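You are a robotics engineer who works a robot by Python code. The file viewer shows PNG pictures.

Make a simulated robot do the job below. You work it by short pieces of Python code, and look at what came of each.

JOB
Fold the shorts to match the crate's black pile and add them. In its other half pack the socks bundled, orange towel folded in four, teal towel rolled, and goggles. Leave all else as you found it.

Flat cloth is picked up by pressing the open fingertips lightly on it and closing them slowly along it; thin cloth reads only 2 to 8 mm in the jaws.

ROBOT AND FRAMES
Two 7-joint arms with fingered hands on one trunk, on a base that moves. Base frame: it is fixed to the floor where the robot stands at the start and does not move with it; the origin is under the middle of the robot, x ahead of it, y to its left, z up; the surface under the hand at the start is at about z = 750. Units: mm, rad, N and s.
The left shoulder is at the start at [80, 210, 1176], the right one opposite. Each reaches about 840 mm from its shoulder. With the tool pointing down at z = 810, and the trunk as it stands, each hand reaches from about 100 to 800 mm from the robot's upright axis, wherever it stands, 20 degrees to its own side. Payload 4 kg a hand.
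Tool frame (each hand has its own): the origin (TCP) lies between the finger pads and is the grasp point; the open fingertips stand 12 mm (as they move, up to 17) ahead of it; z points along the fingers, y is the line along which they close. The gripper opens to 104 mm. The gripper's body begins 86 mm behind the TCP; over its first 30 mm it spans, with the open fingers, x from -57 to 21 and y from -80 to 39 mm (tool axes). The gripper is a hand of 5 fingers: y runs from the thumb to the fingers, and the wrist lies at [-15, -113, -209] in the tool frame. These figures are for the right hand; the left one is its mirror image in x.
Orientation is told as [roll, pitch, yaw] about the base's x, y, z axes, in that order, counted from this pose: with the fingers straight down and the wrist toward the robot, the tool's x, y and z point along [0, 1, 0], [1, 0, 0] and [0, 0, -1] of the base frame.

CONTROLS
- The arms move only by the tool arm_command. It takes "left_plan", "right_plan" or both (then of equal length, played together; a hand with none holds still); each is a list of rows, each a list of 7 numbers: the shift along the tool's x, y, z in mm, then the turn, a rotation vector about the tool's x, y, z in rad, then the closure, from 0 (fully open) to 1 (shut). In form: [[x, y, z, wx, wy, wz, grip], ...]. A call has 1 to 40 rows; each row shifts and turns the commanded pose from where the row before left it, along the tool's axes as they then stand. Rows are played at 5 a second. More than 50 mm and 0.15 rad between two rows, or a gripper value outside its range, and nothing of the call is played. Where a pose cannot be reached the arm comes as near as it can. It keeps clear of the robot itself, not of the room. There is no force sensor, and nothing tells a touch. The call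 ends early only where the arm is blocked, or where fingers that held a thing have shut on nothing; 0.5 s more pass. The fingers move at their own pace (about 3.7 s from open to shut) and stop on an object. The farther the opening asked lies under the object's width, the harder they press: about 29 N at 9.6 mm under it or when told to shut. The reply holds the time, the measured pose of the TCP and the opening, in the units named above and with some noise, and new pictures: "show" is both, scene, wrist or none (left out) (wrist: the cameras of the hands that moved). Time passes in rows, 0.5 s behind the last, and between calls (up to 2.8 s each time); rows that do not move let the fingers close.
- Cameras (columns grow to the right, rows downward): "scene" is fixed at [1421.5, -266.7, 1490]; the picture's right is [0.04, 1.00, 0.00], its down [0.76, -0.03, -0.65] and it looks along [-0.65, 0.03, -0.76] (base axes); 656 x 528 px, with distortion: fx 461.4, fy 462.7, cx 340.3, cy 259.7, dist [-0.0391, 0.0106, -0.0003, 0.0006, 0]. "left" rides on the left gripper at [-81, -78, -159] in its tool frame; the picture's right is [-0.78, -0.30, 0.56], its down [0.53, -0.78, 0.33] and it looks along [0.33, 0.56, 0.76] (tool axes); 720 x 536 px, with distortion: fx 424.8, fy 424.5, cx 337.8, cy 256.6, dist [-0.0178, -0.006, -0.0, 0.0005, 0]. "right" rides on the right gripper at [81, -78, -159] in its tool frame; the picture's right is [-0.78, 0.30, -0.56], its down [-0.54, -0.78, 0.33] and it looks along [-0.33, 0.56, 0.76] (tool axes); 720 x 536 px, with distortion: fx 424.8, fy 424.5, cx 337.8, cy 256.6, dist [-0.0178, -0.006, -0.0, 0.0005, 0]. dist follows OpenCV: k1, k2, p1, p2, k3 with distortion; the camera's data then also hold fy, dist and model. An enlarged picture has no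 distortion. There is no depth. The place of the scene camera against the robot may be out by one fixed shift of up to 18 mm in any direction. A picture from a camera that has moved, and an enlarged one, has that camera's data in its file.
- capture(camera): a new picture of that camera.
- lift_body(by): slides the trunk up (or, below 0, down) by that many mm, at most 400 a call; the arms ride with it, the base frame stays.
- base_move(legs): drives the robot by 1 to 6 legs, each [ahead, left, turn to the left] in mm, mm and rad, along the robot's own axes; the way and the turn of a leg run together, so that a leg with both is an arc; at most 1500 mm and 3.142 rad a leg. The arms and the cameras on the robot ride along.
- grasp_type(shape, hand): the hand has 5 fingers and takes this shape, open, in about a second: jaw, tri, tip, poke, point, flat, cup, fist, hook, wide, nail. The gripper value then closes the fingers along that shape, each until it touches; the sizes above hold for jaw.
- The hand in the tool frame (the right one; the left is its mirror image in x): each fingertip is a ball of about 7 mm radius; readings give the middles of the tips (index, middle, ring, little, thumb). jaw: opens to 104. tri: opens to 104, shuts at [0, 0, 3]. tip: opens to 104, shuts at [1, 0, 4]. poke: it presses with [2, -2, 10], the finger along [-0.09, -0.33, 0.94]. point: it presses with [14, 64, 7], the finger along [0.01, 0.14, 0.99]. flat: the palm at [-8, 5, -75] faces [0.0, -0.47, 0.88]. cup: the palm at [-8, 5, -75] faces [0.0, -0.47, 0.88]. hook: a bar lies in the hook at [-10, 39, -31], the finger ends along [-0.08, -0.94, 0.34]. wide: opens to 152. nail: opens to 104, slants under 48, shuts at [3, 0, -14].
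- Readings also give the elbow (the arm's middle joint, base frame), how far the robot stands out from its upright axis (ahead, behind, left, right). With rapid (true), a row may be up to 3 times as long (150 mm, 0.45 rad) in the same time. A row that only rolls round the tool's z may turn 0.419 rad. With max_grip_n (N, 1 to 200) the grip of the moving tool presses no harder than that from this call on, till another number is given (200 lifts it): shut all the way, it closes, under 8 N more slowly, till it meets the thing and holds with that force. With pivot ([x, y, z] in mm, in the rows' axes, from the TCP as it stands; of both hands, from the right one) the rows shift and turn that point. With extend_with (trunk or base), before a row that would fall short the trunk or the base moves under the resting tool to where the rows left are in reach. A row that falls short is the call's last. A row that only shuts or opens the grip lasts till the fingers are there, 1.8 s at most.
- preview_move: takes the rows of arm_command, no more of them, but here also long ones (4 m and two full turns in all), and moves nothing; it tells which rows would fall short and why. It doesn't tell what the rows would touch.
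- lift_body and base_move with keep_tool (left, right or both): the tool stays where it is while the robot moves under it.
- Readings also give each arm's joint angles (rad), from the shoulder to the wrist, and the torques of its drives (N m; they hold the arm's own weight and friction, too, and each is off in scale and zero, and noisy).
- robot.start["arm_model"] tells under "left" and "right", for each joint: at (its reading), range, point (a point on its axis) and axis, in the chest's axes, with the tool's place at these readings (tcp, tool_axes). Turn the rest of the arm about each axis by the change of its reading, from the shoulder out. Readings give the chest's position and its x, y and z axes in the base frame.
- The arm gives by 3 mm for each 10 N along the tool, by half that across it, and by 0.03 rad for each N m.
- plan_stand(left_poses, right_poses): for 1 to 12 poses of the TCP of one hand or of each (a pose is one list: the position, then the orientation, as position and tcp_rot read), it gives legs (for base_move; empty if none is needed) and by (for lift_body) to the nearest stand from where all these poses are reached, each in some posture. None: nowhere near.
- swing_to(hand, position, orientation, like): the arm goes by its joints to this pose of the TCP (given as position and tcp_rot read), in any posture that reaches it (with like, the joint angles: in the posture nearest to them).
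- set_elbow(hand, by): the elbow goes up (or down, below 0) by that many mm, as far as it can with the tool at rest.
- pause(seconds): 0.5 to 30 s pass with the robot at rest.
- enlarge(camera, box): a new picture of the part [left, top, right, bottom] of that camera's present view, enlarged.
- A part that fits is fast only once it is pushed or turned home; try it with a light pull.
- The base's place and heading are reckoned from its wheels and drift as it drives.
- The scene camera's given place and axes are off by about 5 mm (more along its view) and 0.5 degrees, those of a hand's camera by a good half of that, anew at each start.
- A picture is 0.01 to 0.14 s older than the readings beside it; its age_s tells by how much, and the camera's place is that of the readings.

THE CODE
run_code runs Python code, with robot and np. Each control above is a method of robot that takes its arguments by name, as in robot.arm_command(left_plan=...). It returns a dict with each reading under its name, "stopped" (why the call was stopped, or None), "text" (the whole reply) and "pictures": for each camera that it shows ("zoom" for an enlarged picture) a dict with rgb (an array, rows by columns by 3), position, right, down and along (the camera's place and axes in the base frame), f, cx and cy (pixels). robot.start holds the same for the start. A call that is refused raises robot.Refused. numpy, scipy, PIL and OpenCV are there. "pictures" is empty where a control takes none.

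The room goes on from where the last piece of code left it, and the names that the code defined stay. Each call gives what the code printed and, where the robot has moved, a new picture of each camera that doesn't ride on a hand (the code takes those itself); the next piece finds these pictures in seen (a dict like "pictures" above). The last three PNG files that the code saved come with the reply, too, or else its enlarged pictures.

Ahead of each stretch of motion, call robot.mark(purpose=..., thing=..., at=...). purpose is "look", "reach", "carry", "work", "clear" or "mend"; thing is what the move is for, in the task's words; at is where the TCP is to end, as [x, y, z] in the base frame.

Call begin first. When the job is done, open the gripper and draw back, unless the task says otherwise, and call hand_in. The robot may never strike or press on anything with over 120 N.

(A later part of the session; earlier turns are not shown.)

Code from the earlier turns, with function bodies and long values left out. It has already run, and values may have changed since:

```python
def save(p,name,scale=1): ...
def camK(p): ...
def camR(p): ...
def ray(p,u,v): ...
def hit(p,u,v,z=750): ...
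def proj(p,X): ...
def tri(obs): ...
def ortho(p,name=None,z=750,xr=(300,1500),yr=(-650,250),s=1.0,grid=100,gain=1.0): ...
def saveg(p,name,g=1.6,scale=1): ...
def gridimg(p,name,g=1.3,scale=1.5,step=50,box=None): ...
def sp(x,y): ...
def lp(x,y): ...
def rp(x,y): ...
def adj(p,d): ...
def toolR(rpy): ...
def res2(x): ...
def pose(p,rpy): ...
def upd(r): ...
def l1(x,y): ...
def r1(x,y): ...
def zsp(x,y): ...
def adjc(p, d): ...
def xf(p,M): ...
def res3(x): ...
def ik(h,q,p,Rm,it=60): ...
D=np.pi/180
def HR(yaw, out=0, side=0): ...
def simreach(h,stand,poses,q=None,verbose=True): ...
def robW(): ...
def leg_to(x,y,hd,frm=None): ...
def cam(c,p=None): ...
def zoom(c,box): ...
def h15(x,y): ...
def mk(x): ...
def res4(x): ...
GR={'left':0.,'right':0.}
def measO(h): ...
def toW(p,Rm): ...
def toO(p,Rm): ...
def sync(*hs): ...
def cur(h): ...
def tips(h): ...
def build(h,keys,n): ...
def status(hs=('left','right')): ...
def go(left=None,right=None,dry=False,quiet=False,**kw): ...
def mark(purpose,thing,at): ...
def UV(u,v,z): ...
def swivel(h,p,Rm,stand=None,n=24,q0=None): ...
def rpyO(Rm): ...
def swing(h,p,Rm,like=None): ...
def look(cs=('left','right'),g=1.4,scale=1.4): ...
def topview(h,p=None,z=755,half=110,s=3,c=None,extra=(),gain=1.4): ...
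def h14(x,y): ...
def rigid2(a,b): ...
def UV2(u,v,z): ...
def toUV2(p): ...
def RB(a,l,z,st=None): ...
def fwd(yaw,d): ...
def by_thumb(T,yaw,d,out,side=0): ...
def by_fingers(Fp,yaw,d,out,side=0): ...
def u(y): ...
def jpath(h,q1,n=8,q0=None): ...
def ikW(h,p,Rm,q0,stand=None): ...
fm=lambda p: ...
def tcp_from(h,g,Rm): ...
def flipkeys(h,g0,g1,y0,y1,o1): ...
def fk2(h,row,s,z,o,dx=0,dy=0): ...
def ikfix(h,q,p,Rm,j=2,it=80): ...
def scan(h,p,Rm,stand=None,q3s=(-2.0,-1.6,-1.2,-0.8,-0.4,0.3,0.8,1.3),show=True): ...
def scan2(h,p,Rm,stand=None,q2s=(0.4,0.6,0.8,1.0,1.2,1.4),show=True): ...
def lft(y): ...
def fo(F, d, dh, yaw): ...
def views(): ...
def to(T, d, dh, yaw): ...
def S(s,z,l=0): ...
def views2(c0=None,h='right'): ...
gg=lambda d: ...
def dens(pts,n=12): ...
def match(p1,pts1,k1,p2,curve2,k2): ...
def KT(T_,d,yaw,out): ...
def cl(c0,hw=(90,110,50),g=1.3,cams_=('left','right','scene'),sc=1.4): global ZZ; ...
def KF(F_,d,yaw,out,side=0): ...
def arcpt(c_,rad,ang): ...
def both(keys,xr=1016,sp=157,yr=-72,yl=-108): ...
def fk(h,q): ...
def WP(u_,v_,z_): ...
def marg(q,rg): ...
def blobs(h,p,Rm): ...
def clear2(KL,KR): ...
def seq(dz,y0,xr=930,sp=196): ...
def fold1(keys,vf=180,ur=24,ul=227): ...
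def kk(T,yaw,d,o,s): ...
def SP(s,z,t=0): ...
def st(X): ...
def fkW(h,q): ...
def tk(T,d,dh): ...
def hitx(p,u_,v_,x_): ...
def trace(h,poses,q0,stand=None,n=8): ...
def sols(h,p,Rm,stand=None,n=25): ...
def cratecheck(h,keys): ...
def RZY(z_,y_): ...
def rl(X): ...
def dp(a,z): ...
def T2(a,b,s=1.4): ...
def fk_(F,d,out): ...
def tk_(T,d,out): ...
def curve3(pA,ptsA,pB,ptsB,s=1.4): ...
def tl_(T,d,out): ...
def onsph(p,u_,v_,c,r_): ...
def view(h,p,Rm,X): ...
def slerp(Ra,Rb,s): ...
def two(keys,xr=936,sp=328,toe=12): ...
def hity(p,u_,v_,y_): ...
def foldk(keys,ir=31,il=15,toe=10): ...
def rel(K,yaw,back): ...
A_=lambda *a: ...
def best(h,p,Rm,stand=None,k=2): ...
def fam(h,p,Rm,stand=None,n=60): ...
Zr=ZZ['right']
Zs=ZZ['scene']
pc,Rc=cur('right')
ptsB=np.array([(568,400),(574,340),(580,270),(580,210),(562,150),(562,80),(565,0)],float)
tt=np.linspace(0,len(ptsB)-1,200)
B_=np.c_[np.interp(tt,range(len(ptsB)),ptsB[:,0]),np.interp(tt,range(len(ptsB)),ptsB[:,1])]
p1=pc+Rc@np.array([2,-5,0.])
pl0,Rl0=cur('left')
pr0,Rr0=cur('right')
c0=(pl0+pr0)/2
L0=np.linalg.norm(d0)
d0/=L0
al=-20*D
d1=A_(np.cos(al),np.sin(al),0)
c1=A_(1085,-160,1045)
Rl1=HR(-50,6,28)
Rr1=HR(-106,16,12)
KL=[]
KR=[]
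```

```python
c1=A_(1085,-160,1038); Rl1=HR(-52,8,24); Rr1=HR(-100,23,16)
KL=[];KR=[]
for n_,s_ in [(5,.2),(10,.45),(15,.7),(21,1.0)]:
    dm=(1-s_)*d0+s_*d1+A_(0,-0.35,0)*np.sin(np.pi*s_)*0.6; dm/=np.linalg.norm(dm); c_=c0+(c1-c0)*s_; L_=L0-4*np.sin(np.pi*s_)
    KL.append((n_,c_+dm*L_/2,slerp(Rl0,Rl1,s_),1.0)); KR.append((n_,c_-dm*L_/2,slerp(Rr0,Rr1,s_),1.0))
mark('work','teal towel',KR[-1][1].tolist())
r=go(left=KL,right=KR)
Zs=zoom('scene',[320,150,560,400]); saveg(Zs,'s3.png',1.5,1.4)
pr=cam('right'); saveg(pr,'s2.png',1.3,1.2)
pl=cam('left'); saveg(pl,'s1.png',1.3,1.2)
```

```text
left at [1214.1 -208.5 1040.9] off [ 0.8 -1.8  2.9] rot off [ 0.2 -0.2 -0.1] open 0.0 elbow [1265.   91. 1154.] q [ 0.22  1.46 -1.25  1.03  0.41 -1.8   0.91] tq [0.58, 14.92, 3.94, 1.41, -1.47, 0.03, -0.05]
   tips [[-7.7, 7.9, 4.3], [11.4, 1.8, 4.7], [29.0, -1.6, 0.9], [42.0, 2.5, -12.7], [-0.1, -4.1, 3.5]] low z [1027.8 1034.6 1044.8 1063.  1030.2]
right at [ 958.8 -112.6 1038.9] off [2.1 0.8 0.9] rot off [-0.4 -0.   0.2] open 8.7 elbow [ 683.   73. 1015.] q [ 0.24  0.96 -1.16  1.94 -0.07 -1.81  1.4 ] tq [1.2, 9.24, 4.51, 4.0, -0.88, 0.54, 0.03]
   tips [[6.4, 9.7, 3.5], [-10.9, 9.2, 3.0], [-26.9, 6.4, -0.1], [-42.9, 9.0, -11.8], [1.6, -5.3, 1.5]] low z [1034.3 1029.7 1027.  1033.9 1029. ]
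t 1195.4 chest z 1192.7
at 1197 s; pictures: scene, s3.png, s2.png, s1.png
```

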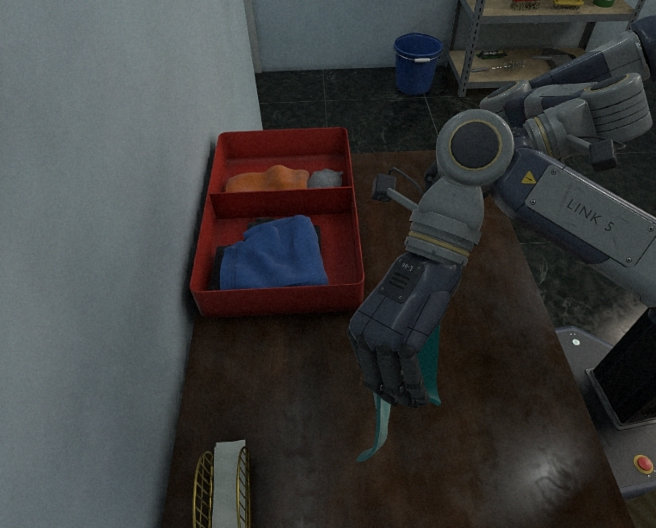

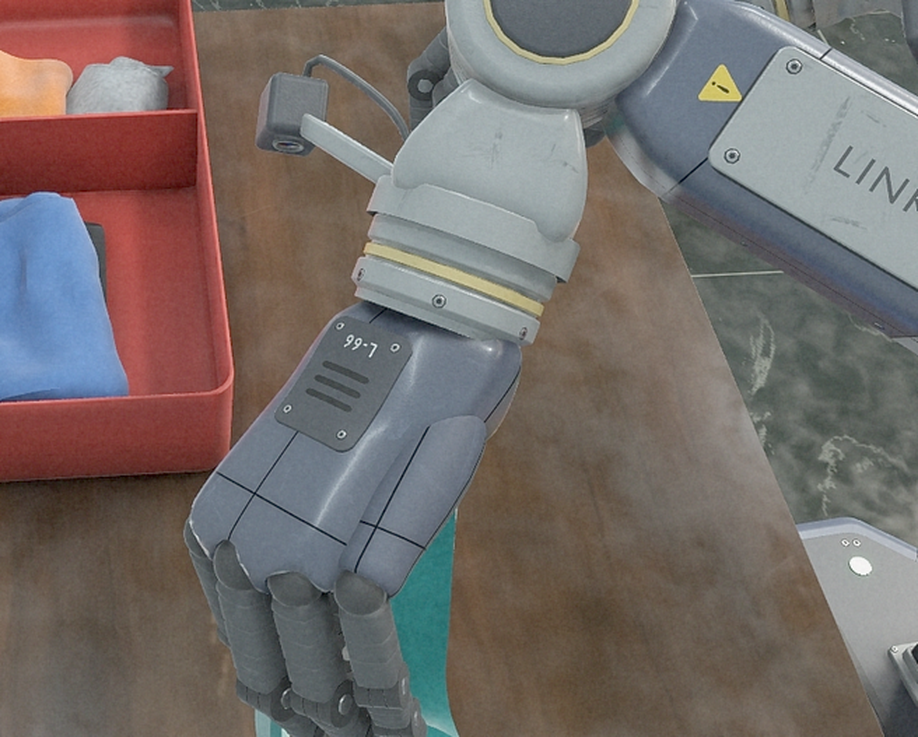

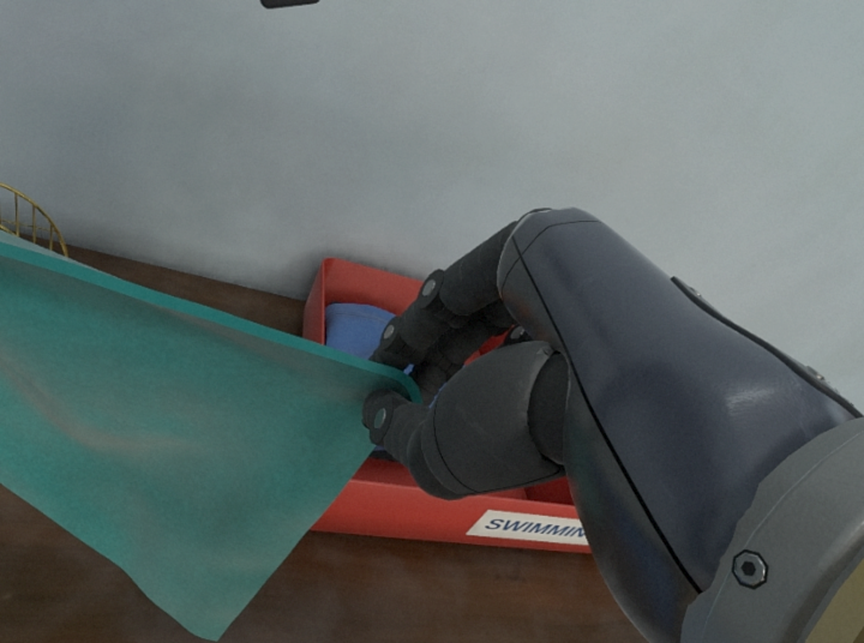

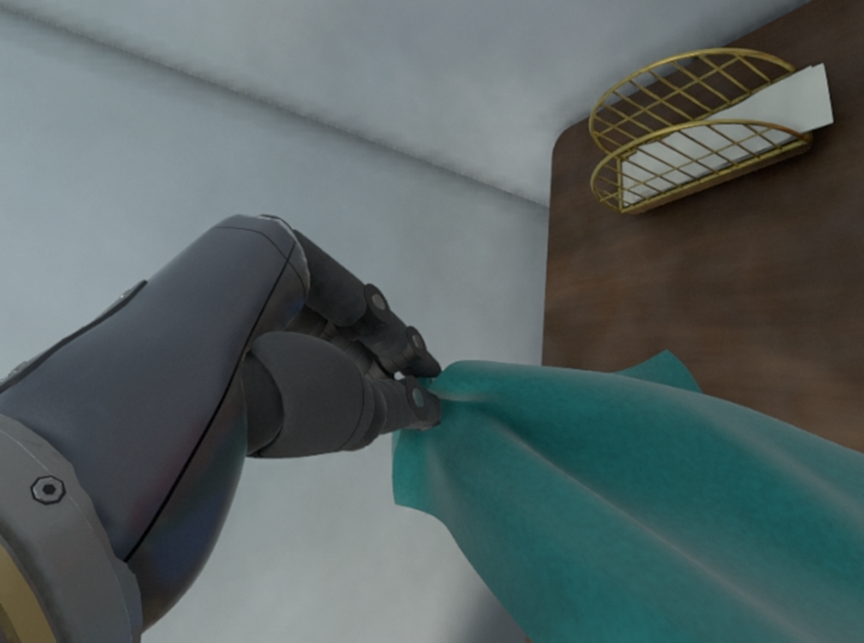

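```python
Zs=zoom('scene',[330,360,470,475]); saveg(Zs,'s3.png',1.5,1.4)
Zl=zoom('left',[290,250,560,470]); saveg(Zl,'s1.png',1.3,1.3)
pl0,Rl0=cur('left'); pr0,Rr0=cur('right')
print('K4',tri([(cam('scene'),358,460),(pl,667/1.2,352/1.2)]))
print('K3',[onsph(pr,218/1.2,641/1.2,pr0,r_) for r_ in (225,235,245)])
```

```text
K4 (array([1229.65794445, -247.57768498,  855.99217186]), [np.float64(4.440121332808469), np.float64(4.440121332808524)])
K3 [[array([1029.,   22., 1203.]), array([ 982., -104.,  815.])], [array([1031.,   25., 1213.]), array([ 981., -107.,  804.])], [array([1032.,   28., 1223.]), array([ 979., -111.,  794.])]]
at 1199 s; pictures: s3.png, s1.png
```

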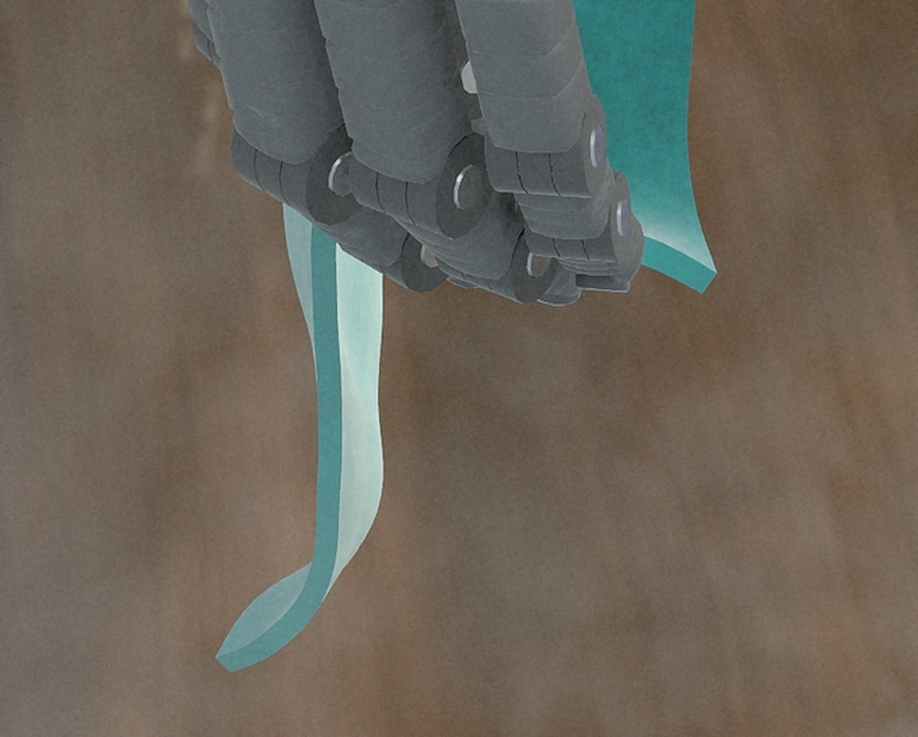

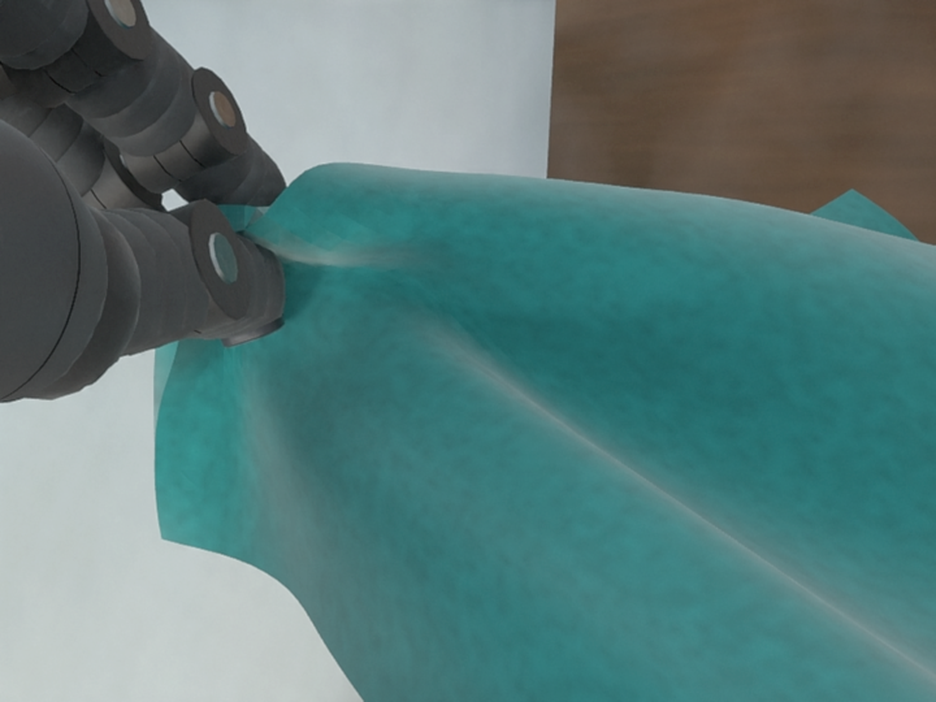

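```python
def pair(keys,L=273,al=-15):
    KL=[];KR=[]
    for n_,p_,dz,Rl_,Rr_ in keys:
        h_=np.sqrt(L*L-dz*dz); p_=A_(*p_)
        KR.append((n_,p_,Rr_,1.0)); KL.append((n_,p_+A_(h_*np.cos(al*D),h_*np.sin(al*D),dz),Rl_,1.0))
    return KL,KR
keysA=[(10,(975,-230,1000),-28,HR(-52,6,24),HR(-98,23,12))]
keysB=[(3,(975,-220,985),-38,HR(-52,4,24),HR(-98,23,12)),(9,(977,-158,970),-40,HR(-51,2,24),HR(-98,22,10)),(14,(988,-95,930),-35,HR(-50,-3,22),HR(-98,21,9)),(19,(1005,-30,868),-24,HR(-48,-10,18),HR(-98,20,7)),(24,(1022,22,803),-8,HR(-46,-18,10),HR(-98,19,5)),(28,(1030,50,772),0,HR(-45,-24,4),HR(-98,18,3))]
KL,KR=pair(keysA+[(k[0]+10,)+k[1:] for k in keysB]); go(left=KL,right=KR,dry=True); print(min(clear2(KL,KR)))
```

```text
left max step 19.5 rot 0.041
right max step 22.5 rot 0.010
every row is in reach
left fingertips at the last pose, as now bent (base frame): [[1320.0, -12.0, 769.0], [1328.0, 5.0, 773.0], [1339.0, 18.0, 779.0], [1353.0, 22.0, 790.0], [1317.0, 0.0, 775.0]]
right fingertips at the last pose, as now bent (base frame): [[1060.0, 48.0, 773.0], [1042.0, 53.0, 772.0], [1027.0, 59.0, 773.0], [1010.0, 63.0, 784.0], [1056.0, 63.0, 770.0]]
left model: max err 2.1 lowest elbow [1341.  284.  977.] last elbow [1341.  284.  977.] q [ 0.97  0.78 -1.3   1.39  0.53 -1.55  0.93]
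right model: max err 0.3 lowest elbow [735. 170. 928.] last elbow [735. 170. 928.] q [-0.05  0.48 -1.57  1.53 -0.46 -1.76  1.81]
(64, 273)
at 1199 s; pictures: scene
```

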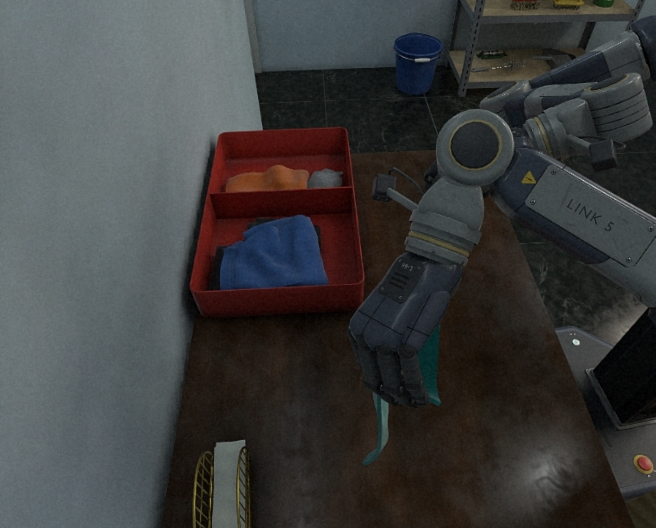

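```python
KL,KR=pair(keysA); mark('work','teal towel',[1030,50,772]); r=go(left=KL,right=KR)
Zs=zoom('scene',[250,240,450,480]); saveg(Zs,'s3.png',1.5,1.4)
pr=cam('right'); saveg(pr,'s2.png',1.3,1.2)
pl=cam('left'); saveg(pl,'s1.png',1.3,1.2)
```

```text
left at [1236.9 -302.1  975.4] off [-0.4 -1.8  3.4] rot off [ 0.2 -0.4 -0.3] open 0.0 elbow [1152.   64. 1168.] q [-0.17  1.51 -1.25  0.07  0.44 -1.25  0.75] tq [1.93, 16.93, -0.64, 1.85, -1.47, 0.14, -0.01]
   tips [[-7.7, 7.9, 4.3], [10.6, 2.3, 5.6], [29.0, -1.6, 0.9], [42.0, 2.5, -12.7], [-0.1, -4.1, 3.5]] low z [962.1 967.9 979.4 997.5 964.8]
right at [ 976.6 -229.7 1001.6] off [1.6 0.3 1.6] rot off [ 0.  -0.2  0.3] open 3.5 elbow [ 690.   56. 1038.] q [ 0.21  1.06 -1.13  1.48  0.02 -1.42  1.34] tq [1.24, 12.71, 5.95, 4.76, -0.94, 0.28, -0.01]
   tips [[6.8, 9.8, 3.9], [-11.0, 8.4, 2.8], [-26.8, 4.3, 0.0], [-43.7, 5.6, -12.4], [1.8, -3.3, 1.4]] low z [996.3 993.  990.6 998.7 992.5]
t 1201.5 chest z 1192.3
at 1203 s; pictures: scene, s3.png, s2.png, s1.png
```

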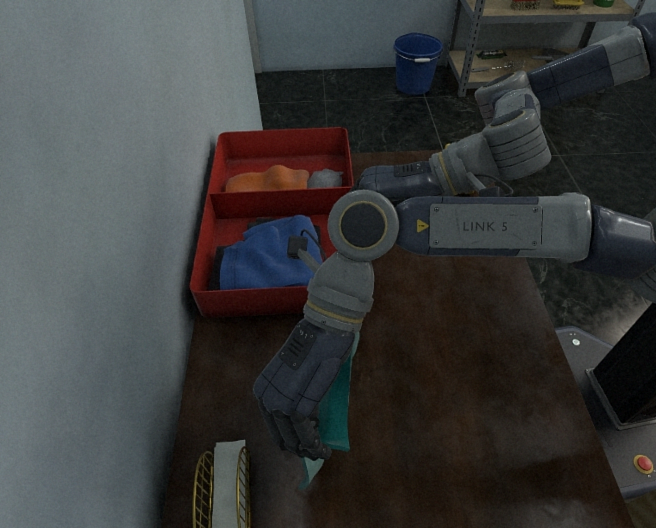

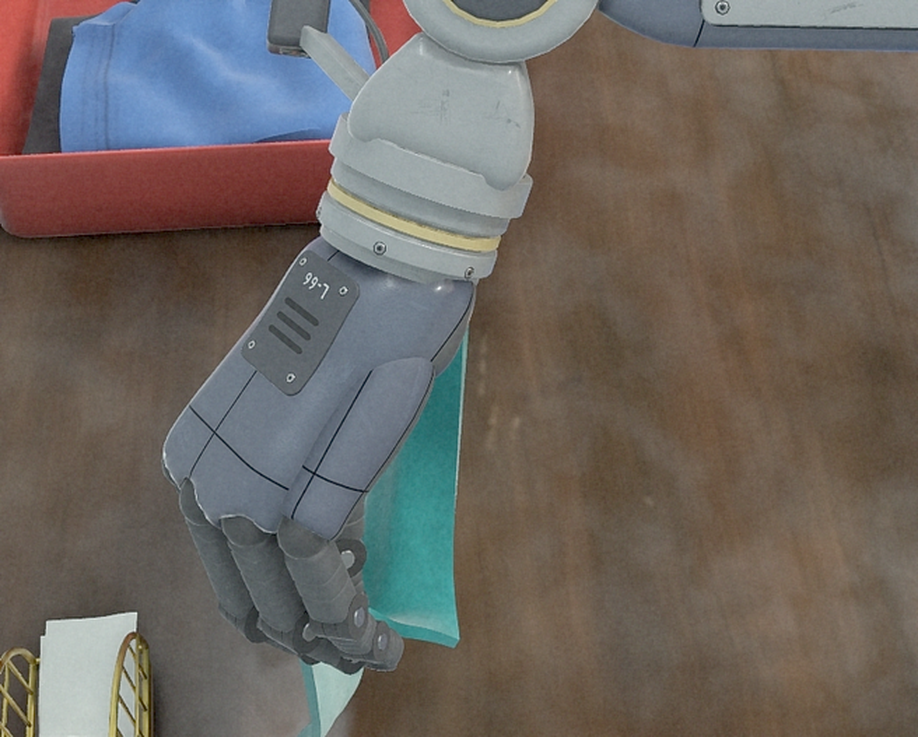

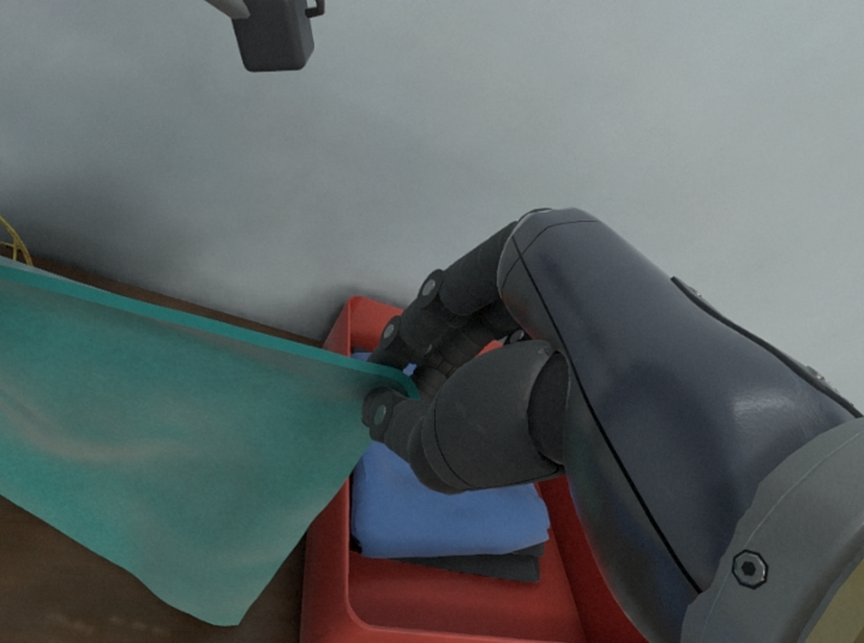

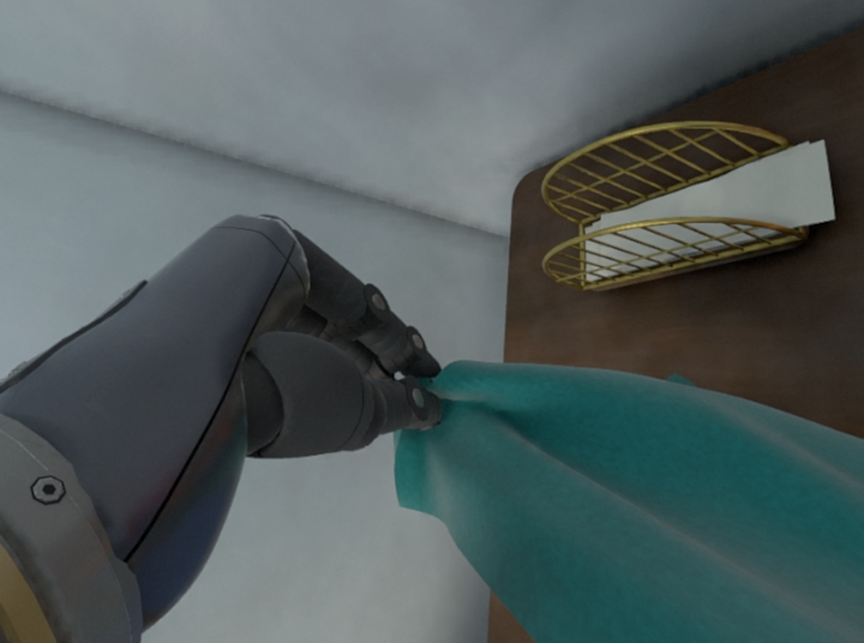

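```python
keysB=[(3,(975,-208,984),-33,HR(-52,6,24),HR(-98,23,12)),(9,(977,-150,966),-38,HR(-51,2,24),HR(-98,22,10)),(14,(988,-90,927),-35,HR(-50,-3,22),HR(-98,21,9))]
KL,KR=pair(keysB); r=go(left=KL,right=KR)
Zs=zoom('scene',[290,280,500,490]); saveg(Zs,'s3.png',1.5,1.4)
pr=cam('right'); saveg(pr,'s2.png',1.3,1.2)
pl=cam('left'); saveg(pl,'s1.png',1.3,1.2)
```

```text
left at [1250.4 -161.3  896.4] off [ 0.9 -1.2  4.4] rot off [ 0.3 -0.3 -0.1] open 0.0 elbow [1295.  129. 1079.] q [ 0.37  1.2  -1.29  1.07  0.42 -1.7   1.02] tq [0.69, 13.64, 3.72, 2.49, -1.22, -0.11, 0.0]
   tips [[-7.7, 7.9, 4.3], [10.6, 2.3, 5.6], [29.0, -1.6, 0.9], [42.0, 2.5, -12.7], [-0.1, -4.1, 3.5]] low z [882.1 888.2 899.7 917.  886.3]
right at [989.6 -89.4 928.7] off [1.6 0.6 1.7] rot off [-0.4 -0.2  0.1] open 3.5 elbow [692. 104. 979.] q [ 0.21  0.79 -1.37  1.79 -0.23 -1.7   1.49] tq [0.48, 9.32, 4.82, 5.25, -0.86, 0.27, -0.02]
   tips [[6.8, 9.8, 3.9], [-11.0, 6.9, 3.1], [-26.8, 4.3, 0.0], [-43.7, 5.6, -12.4], [1.8, -3.3, 1.4]] low z [922.7 919.6 918.9 928.1 919.5]
t 1207.0 chest z 1192.8
at 1207 s; pictures: scene, s3.png, s2.png, s1.png
```

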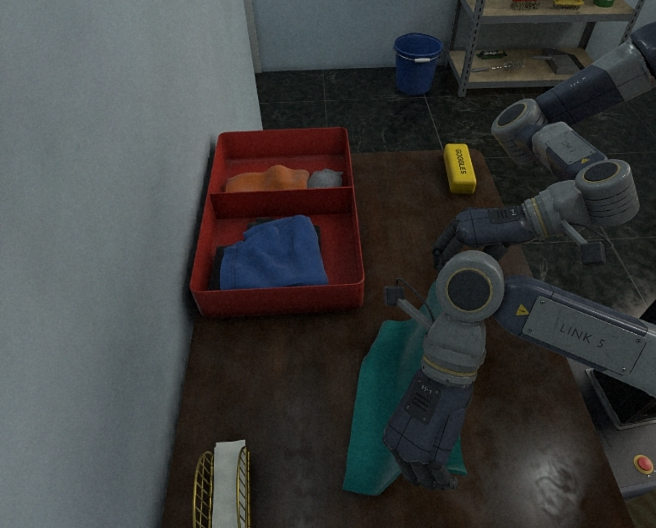

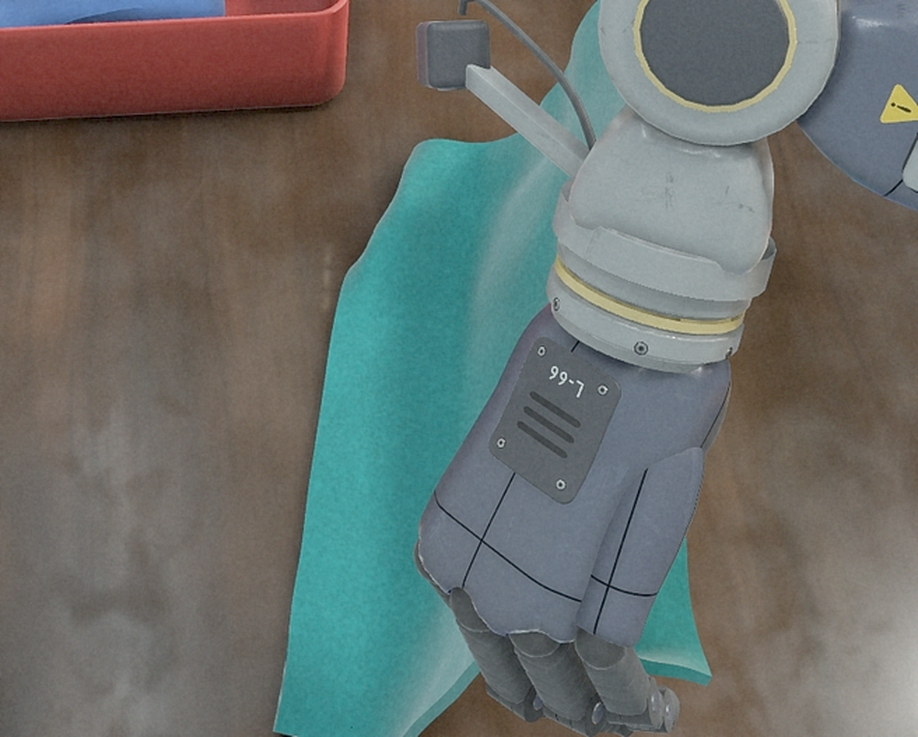

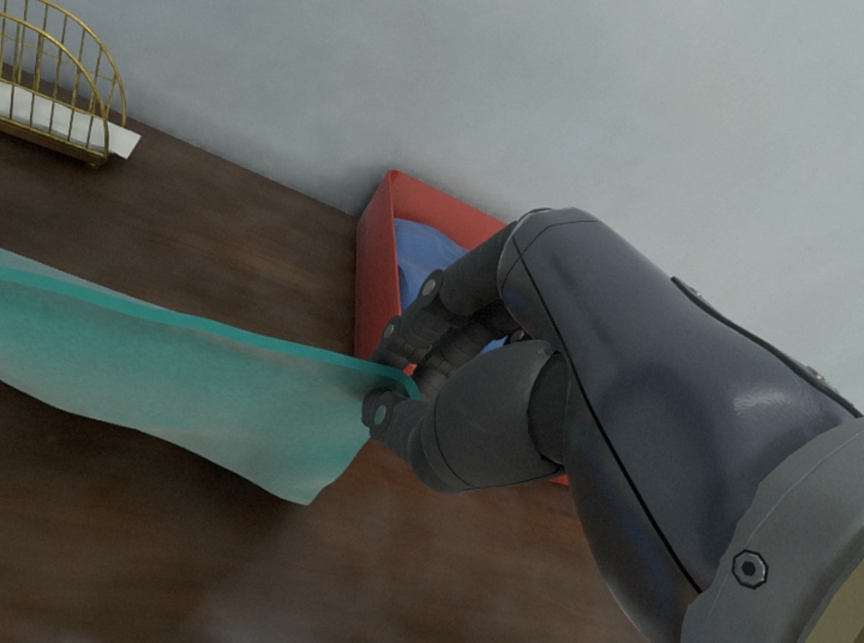

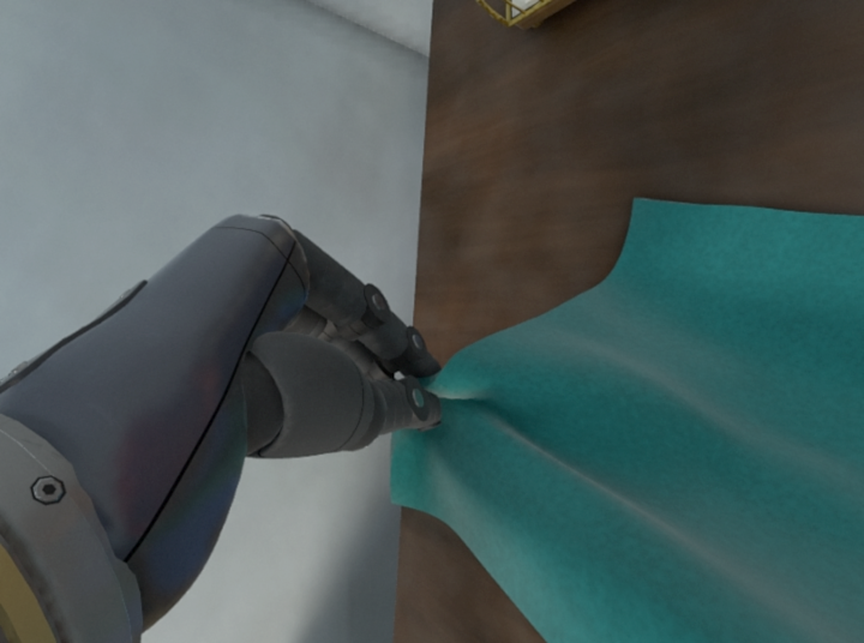

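```python
Zs=zoom('scene',[350,300,430,380]); saveg(Zs,'s3.png',1.5,1.2)
Zr=zoom('right',[140,330,340,450]); saveg(Zr,'s2.png',1.3,1.3)
ps=cam('scene')
for uv in [(383,320),(377,337),(366,357),(344,488)]: print(uv,hit(ps,uv[0],uv[1],754).round())
```

```text
(383, 320) [ 952. -175.  754.]
(377, 337) [ 988. -190.  754.]
(366, 357) [1027. -213.  754.]
(344, 488) [1239. -262.  754.]
at 1207 s; pictures: s3.png, s2.png
```

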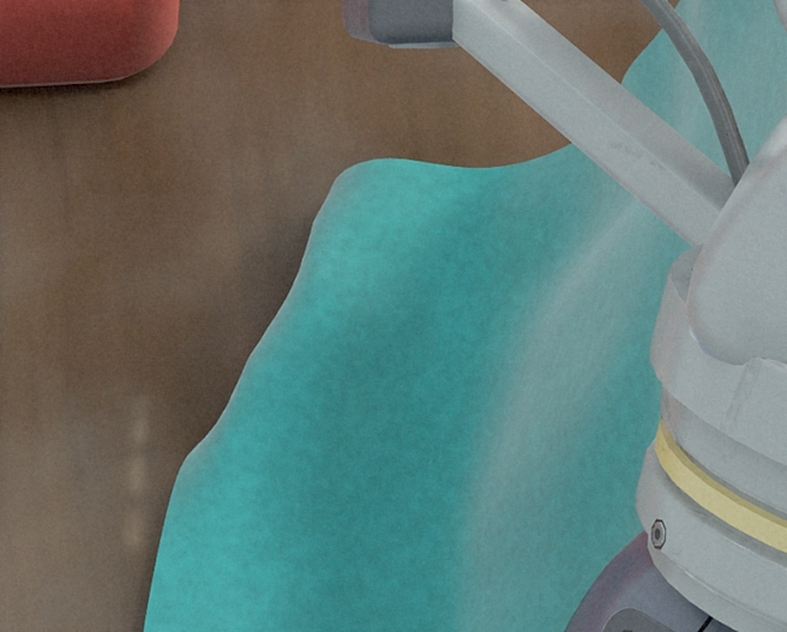

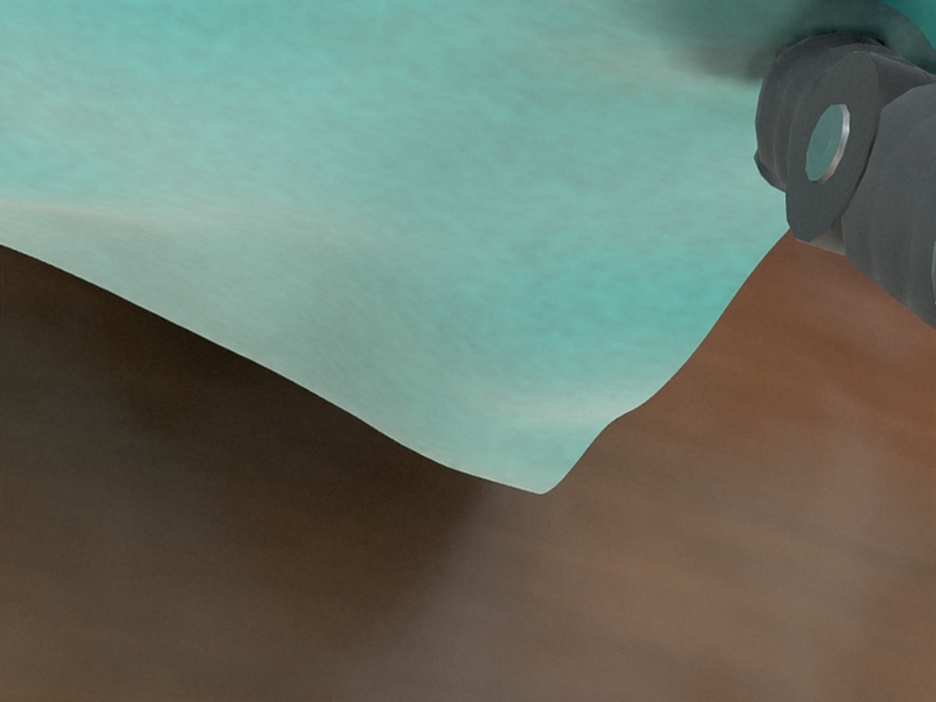

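```python
KL=[];KR=[]
for k_,al_ in [((5,(1005,-28,868),-22,HR(-48,-10,18),HR(-98,20,7)),-17),((10,(1020,22,803),-8,HR(-45,-18,10),HR(-98,19,5)),-20),((14,(1028,50,771),-2,HR(-43,-25,3),HR(-98,18,3)),-22)]:
    a_,b_=pair([k_],L=274,al=al_); KL+=a_; KR+=b_
r=go(left=KL,right=KR)
Zs=zoom('scene',[340,300,600,527]); saveg(Zs,'s3.png',1.5,1.4)
pr=cam('right'); saveg(pr,'s2.png',1.3,1.2)
pl=cam('left'); saveg(pl,'s1.png',1.3,1.2)
```

```text
left at [1283.9  -53.6  774.5] off [ 1.9 -0.9  5.5] rot off [ 0.3 -0.2 -0.5] open 0.0 elbow [1338.  251.  990.] q [ 0.83  0.85 -1.24  1.26  0.59 -1.53  0.98] tq [1.03, 9.91, 3.34, 4.64, -0.51, 0.06, -0.01]
   tips [[-7.7, 7.9, 4.3], [11.2, 2.5, 4.9], [29.0, -1.6, 0.9], [42.0, 2.5, -12.7], [-0.1, -4.1, 3.5]] low z [759.8 762.7 769.  780.4 766.1]
right at [1029.    50.4  771.7] off [1.  0.4 0.7] rot off [-0.4 -0.1 -0.1] open 3.5 elbow [734. 171. 927.] q [-0.05  0.48 -1.57  1.53 -0.46 -1.77  1.82] tq [-0.08, 6.34, 3.37, 6.33, -0.76, -0.16, 0.04]
   tips [[5.7, 9.1, 3.4], [-11.0, 6.9, 3.1], [-26.8, 4.3, 0.0], [-43.7, 5.6, -12.4], [1.8, -3.3, 1.4]] low z [764.7 763.3 764.6 775.8 762.4]
t 1210.4 chest z 1192.1
at 1210 s; pictures: scene, s3.png, s2.png, s1.png
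```

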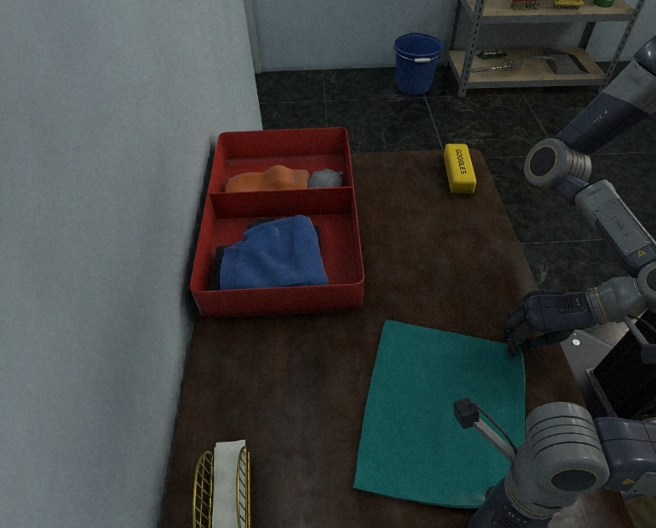

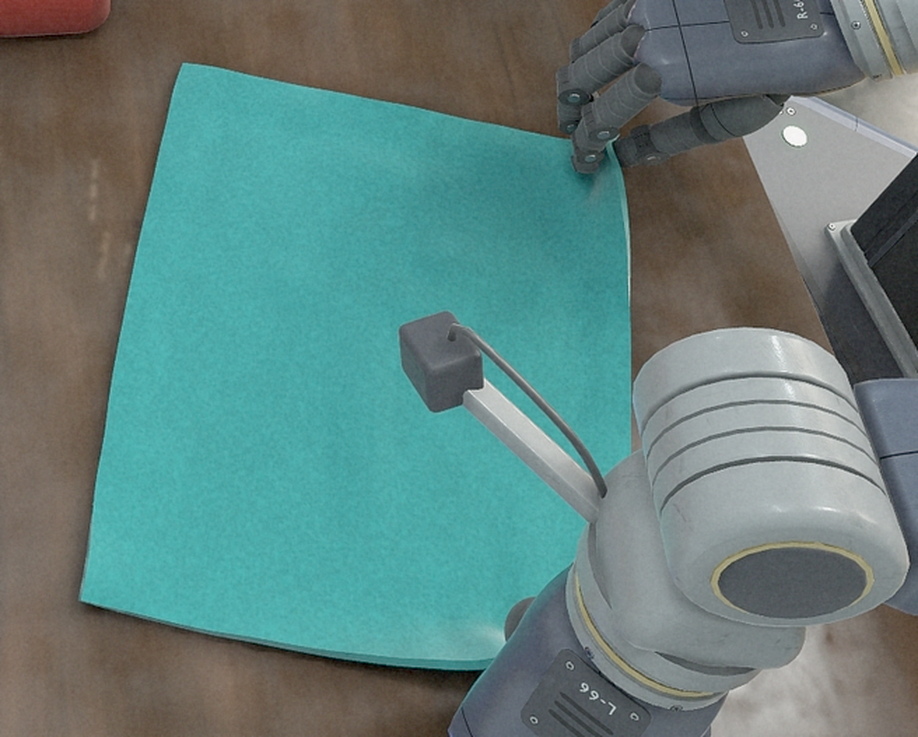

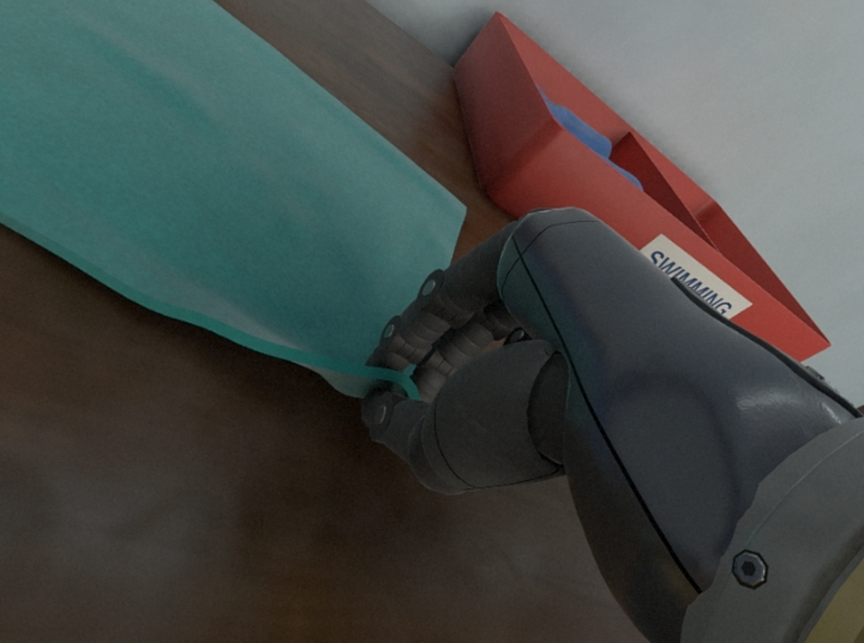

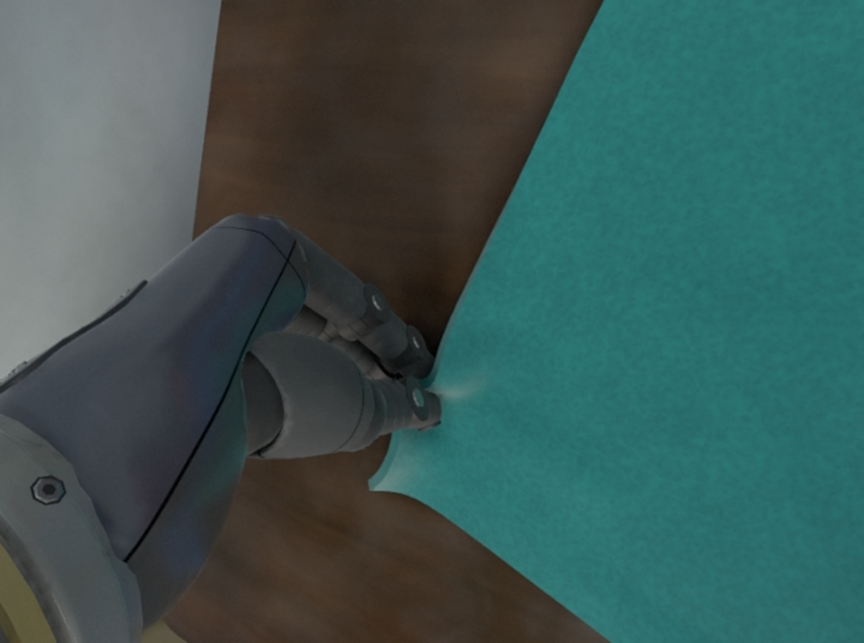

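```python
pl0,Rl0=cur('left'); pr0,Rr0=cur('right'); print(pl0,pr0)
KL=[(4,pl0+[3,-2,4],Rl0,gg(36)),(7,pl0+[14,-10,22],HR(-45,-20,2),gg(52)),(11,pl0+[-20,-15,70],HR(-48,-10,0),gg(74)),(20,A_(1128,-88,800),HR(-54,1,0),gg(112))]
KR=[(4,pr0+[0,6,3],Rr0,gg(36)),(7,pr0+[-10,22,18],Rr0,gg(50)),(11,pr0+[-50,0,70],HR(-96,18,3),gg(64)),(20,A_(860,-110,860),HR(-88,10,8),gg(84))]
go(left=KL,right=KR,dry=True); print(min(clear2(KL,KR)))
```

```text
[1282.0416083  -52.6394722  769.       ] [1028.   50.  771.]
left max step 22.3 rot 0.047
right max step 29.6 rot 0.025
every row is in reach
left fingertips at the last pose, as now bent (base frame): [[1156.0, -86.0, 799.0], [1167.0, -70.0, 799.0], [1178.0, -57.0, 803.0], [1191.0, -51.0, 817.0], [1154.0, -72.0, 800.0]]
right fingertips at the last pose, as now bent (base frame): [[896.0, -116.0, 860.0], [879.0, -114.0, 858.0], [862.0, -111.0, 859.0], [845.0, -112.0, 868.0], [891.0, -102.0, 859.0]]
left model: max err 0.3 lowest elbow [1292.  217.  973.] last elbow [1292.  217.  973.] q [ 0.55  0.76 -1.45  1.54  0.1  -1.53  1.41]
right model: max err 0.1 lowest elbow [728. 177. 924.] last elbow [ 539.  157. 1020.] q [ 0.94  0.95 -1.75  1.87  0.21 -1.15  1.28]
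(71, 276)
at 1210 s; pictures: scene
```

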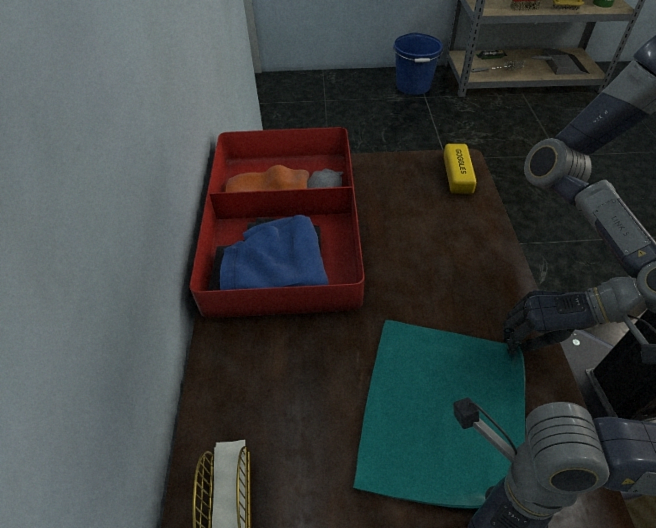

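```python
mark('reach','teal towel',[1128,-88,763])
r=go(left=KL,right=KR,max_grip_n=200)
Zs=zoom('scene',[330,290,600,527]); saveg(Zs,'s3.png',1.5,1.4)
pl=cam('left'); saveg(pl,'s1.png',1.3,1.2)
```

```text
left at [1129.5  -87.6  804.2] off [1.5 0.4 4.2] rot off [ 0.4 -0.4 -0. ] open 96.2 elbow [1293.  217.  976.] q [ 0.57  0.77 -1.46  1.56  0.11 -1.54  1.4 ] tq [0.53, 8.23, 3.57, 4.88, -0.88, 0.26, -0.08]
   tips [[-7.4, 55.9, 4.4], [10.7, 56.8, 4.4], [28.4, 56.2, 1.2], [42.9, 53.7, -16.8], [-0.1, -57.1, 1.5]] low z [793.6 793.8 797.2 815.2 794.8]
right at [ 860.7 -109.9  862. ] off [0.7 0.1 2. ] rot off [-0.1  0.1 -0.1] open 69.2 elbow [ 537.  153. 1024.] q [ 0.92  0.96 -1.76  1.88  0.21 -1.16  1.3 ] tq [0.32, 7.67, 5.61, 5.37, -0.66, 0.57, 0.04]
   tips [[5.6, 41.1, 3.9], [-11.4, 42.0, 3.9], [-27.9, 43.2, 0.1], [-43.0, 43.7, -12.9], [-0.2, -42.8, 2.6]] low z [859.1 856.9 858.6 869.3 845. ]
t 1215.6 chest z 1192.8
at 1216 s; pictures: scene, s3.png, s1.png
```

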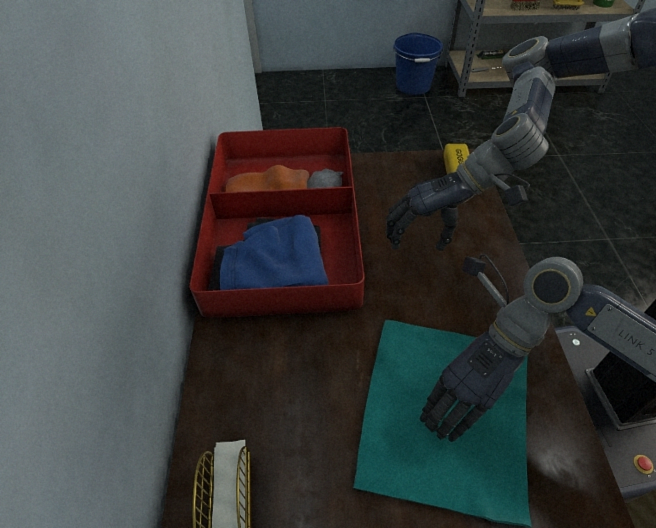

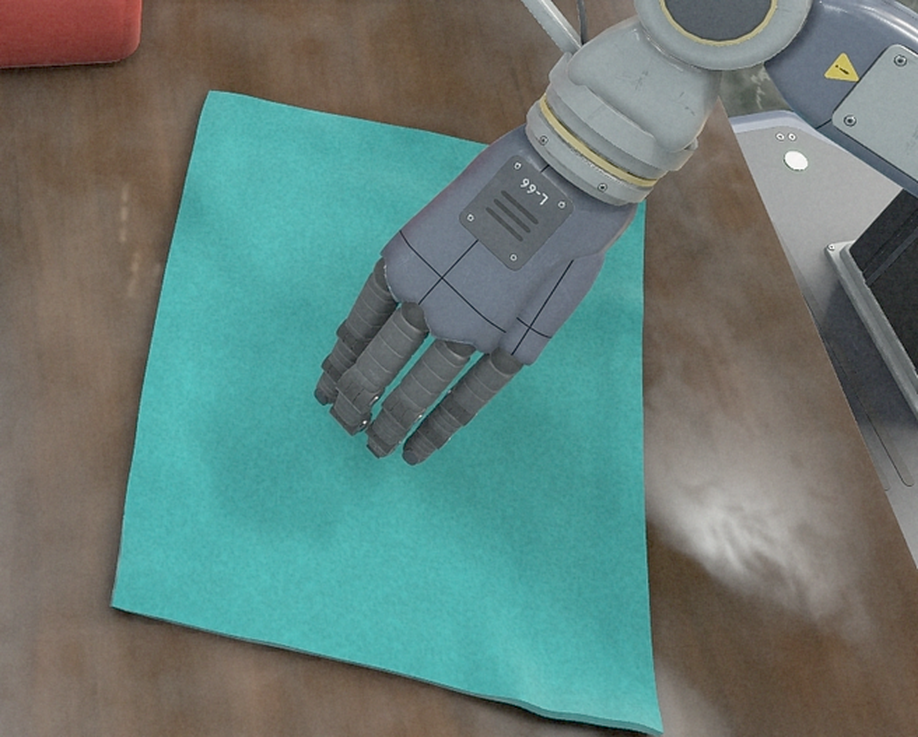

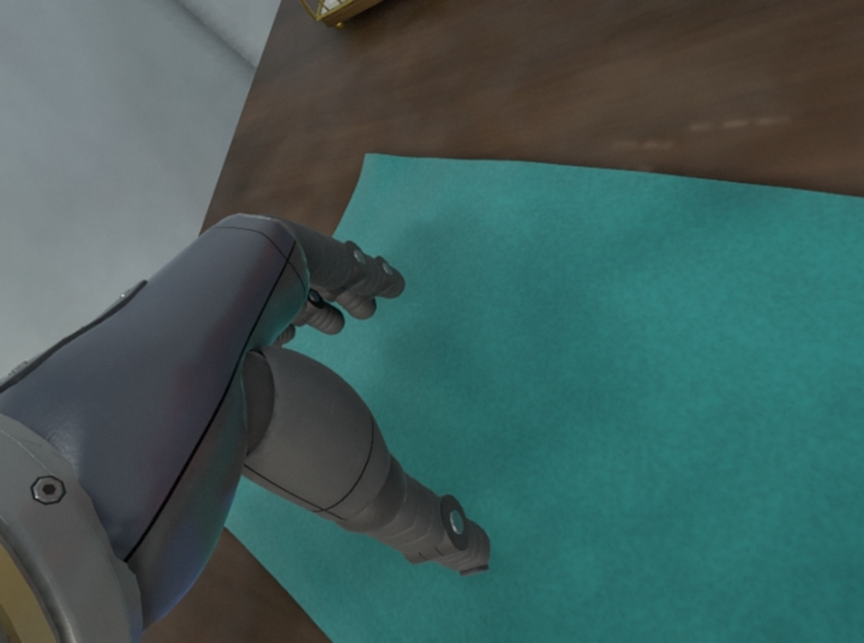

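```python
sync()
C3,C4,C1=[hit(Zs,a/1.4,b/1.4,754) for a,b in [(210,91),(112,604),(662,731)]]
print(C3.round(),C4.round(),C1.round(),np.linalg.norm(C4-C3),np.linalg.norm(C1-C4)); cen=(C3+C1)/2; print(cen, np.degrees(np.arctan2(*(C4-C3)[1::-1])), np.degrees(np.arctan2(*(C1-C4)[1::-1])))
pl0,Rl0=cur('left'); g_=GR['left']
KL=[(4,A_(1129,-88,772),HR(-54,1.5,0),g_),(7,A_(1129,-88,762),HR(-54,1.5,0),g_),(8,A_(1129,-88,762),HR(-54,1.5,0),g_),(22,A_(1088,-72,762),HR(-128,1.5,0),g_),(23,None,None,None)]
go(left=KL,dry=True); print(min(clear2(KL,[(23,None,None,None)])))
```

```text
[ 952. -170.  754.] [1237. -247.  754.] [1301.   -3.  754.] 295.3139303230114 252.46967729711133
[1126.77999513  -86.41803628  754.        ] -15.2273371894776 75.35367099505143
left max step 10.2 rot 0.092
every row is in reach
left fingertips at the last pose, as now bent (base frame): [[1076.0, -102.0, 760.0], [1091.0, -113.0, 760.0], [1104.0, -123.0, 763.0], [1118.0, -130.0, 781.0], [1149.0, -15.0, 759.0]]
left model: max err 0.3 lowest elbow [1287.  227.  965.] last elbow [1376.  203. 1082.] q [ 0.77  1.17 -1.98  1.47  1.06 -0.49  0.17]
(75, 278)
at 1216 s; pictures: scene
```

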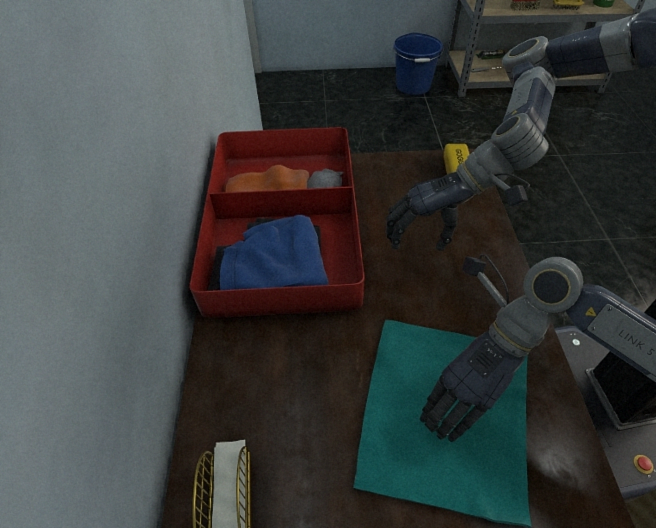

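```python
mark('work','teal towel',[1088,-72,762])
r=go(left=[(4,A_(1129,-88,772),HR(-54,1.5,0),g_),(7,A_(1129,-88,761.5),HR(-54,1.5,0),g_)])
cl((1129,-88,755),(130,110,70),cams_=('left',))
```

```text
left at [1128.3  -88.9  764.4] off [-0.7 -0.9  2.9] rot off [ 0.   0.2 -0.2] open 96.0 elbow [1285.  229.  963.] q [ 0.58  0.7  -1.49  1.48  0.04 -1.43  1.43] tq [-0.44, 6.45, 2.78, 3.36, -0.32, 0.02, -0.11]
   tips [[-7.4, 55.9, 4.4], [10.7, 56.8, 4.4], [28.4, 56.2, 1.2], [42.9, 53.7, -16.8], [0.9, -58.5, 2.1]] low z [754.4 754.3 757.5 775.4 753.9]
t 1217.3 chest z 1192.9
at 1217 s; pictures: scene, s1.png
```

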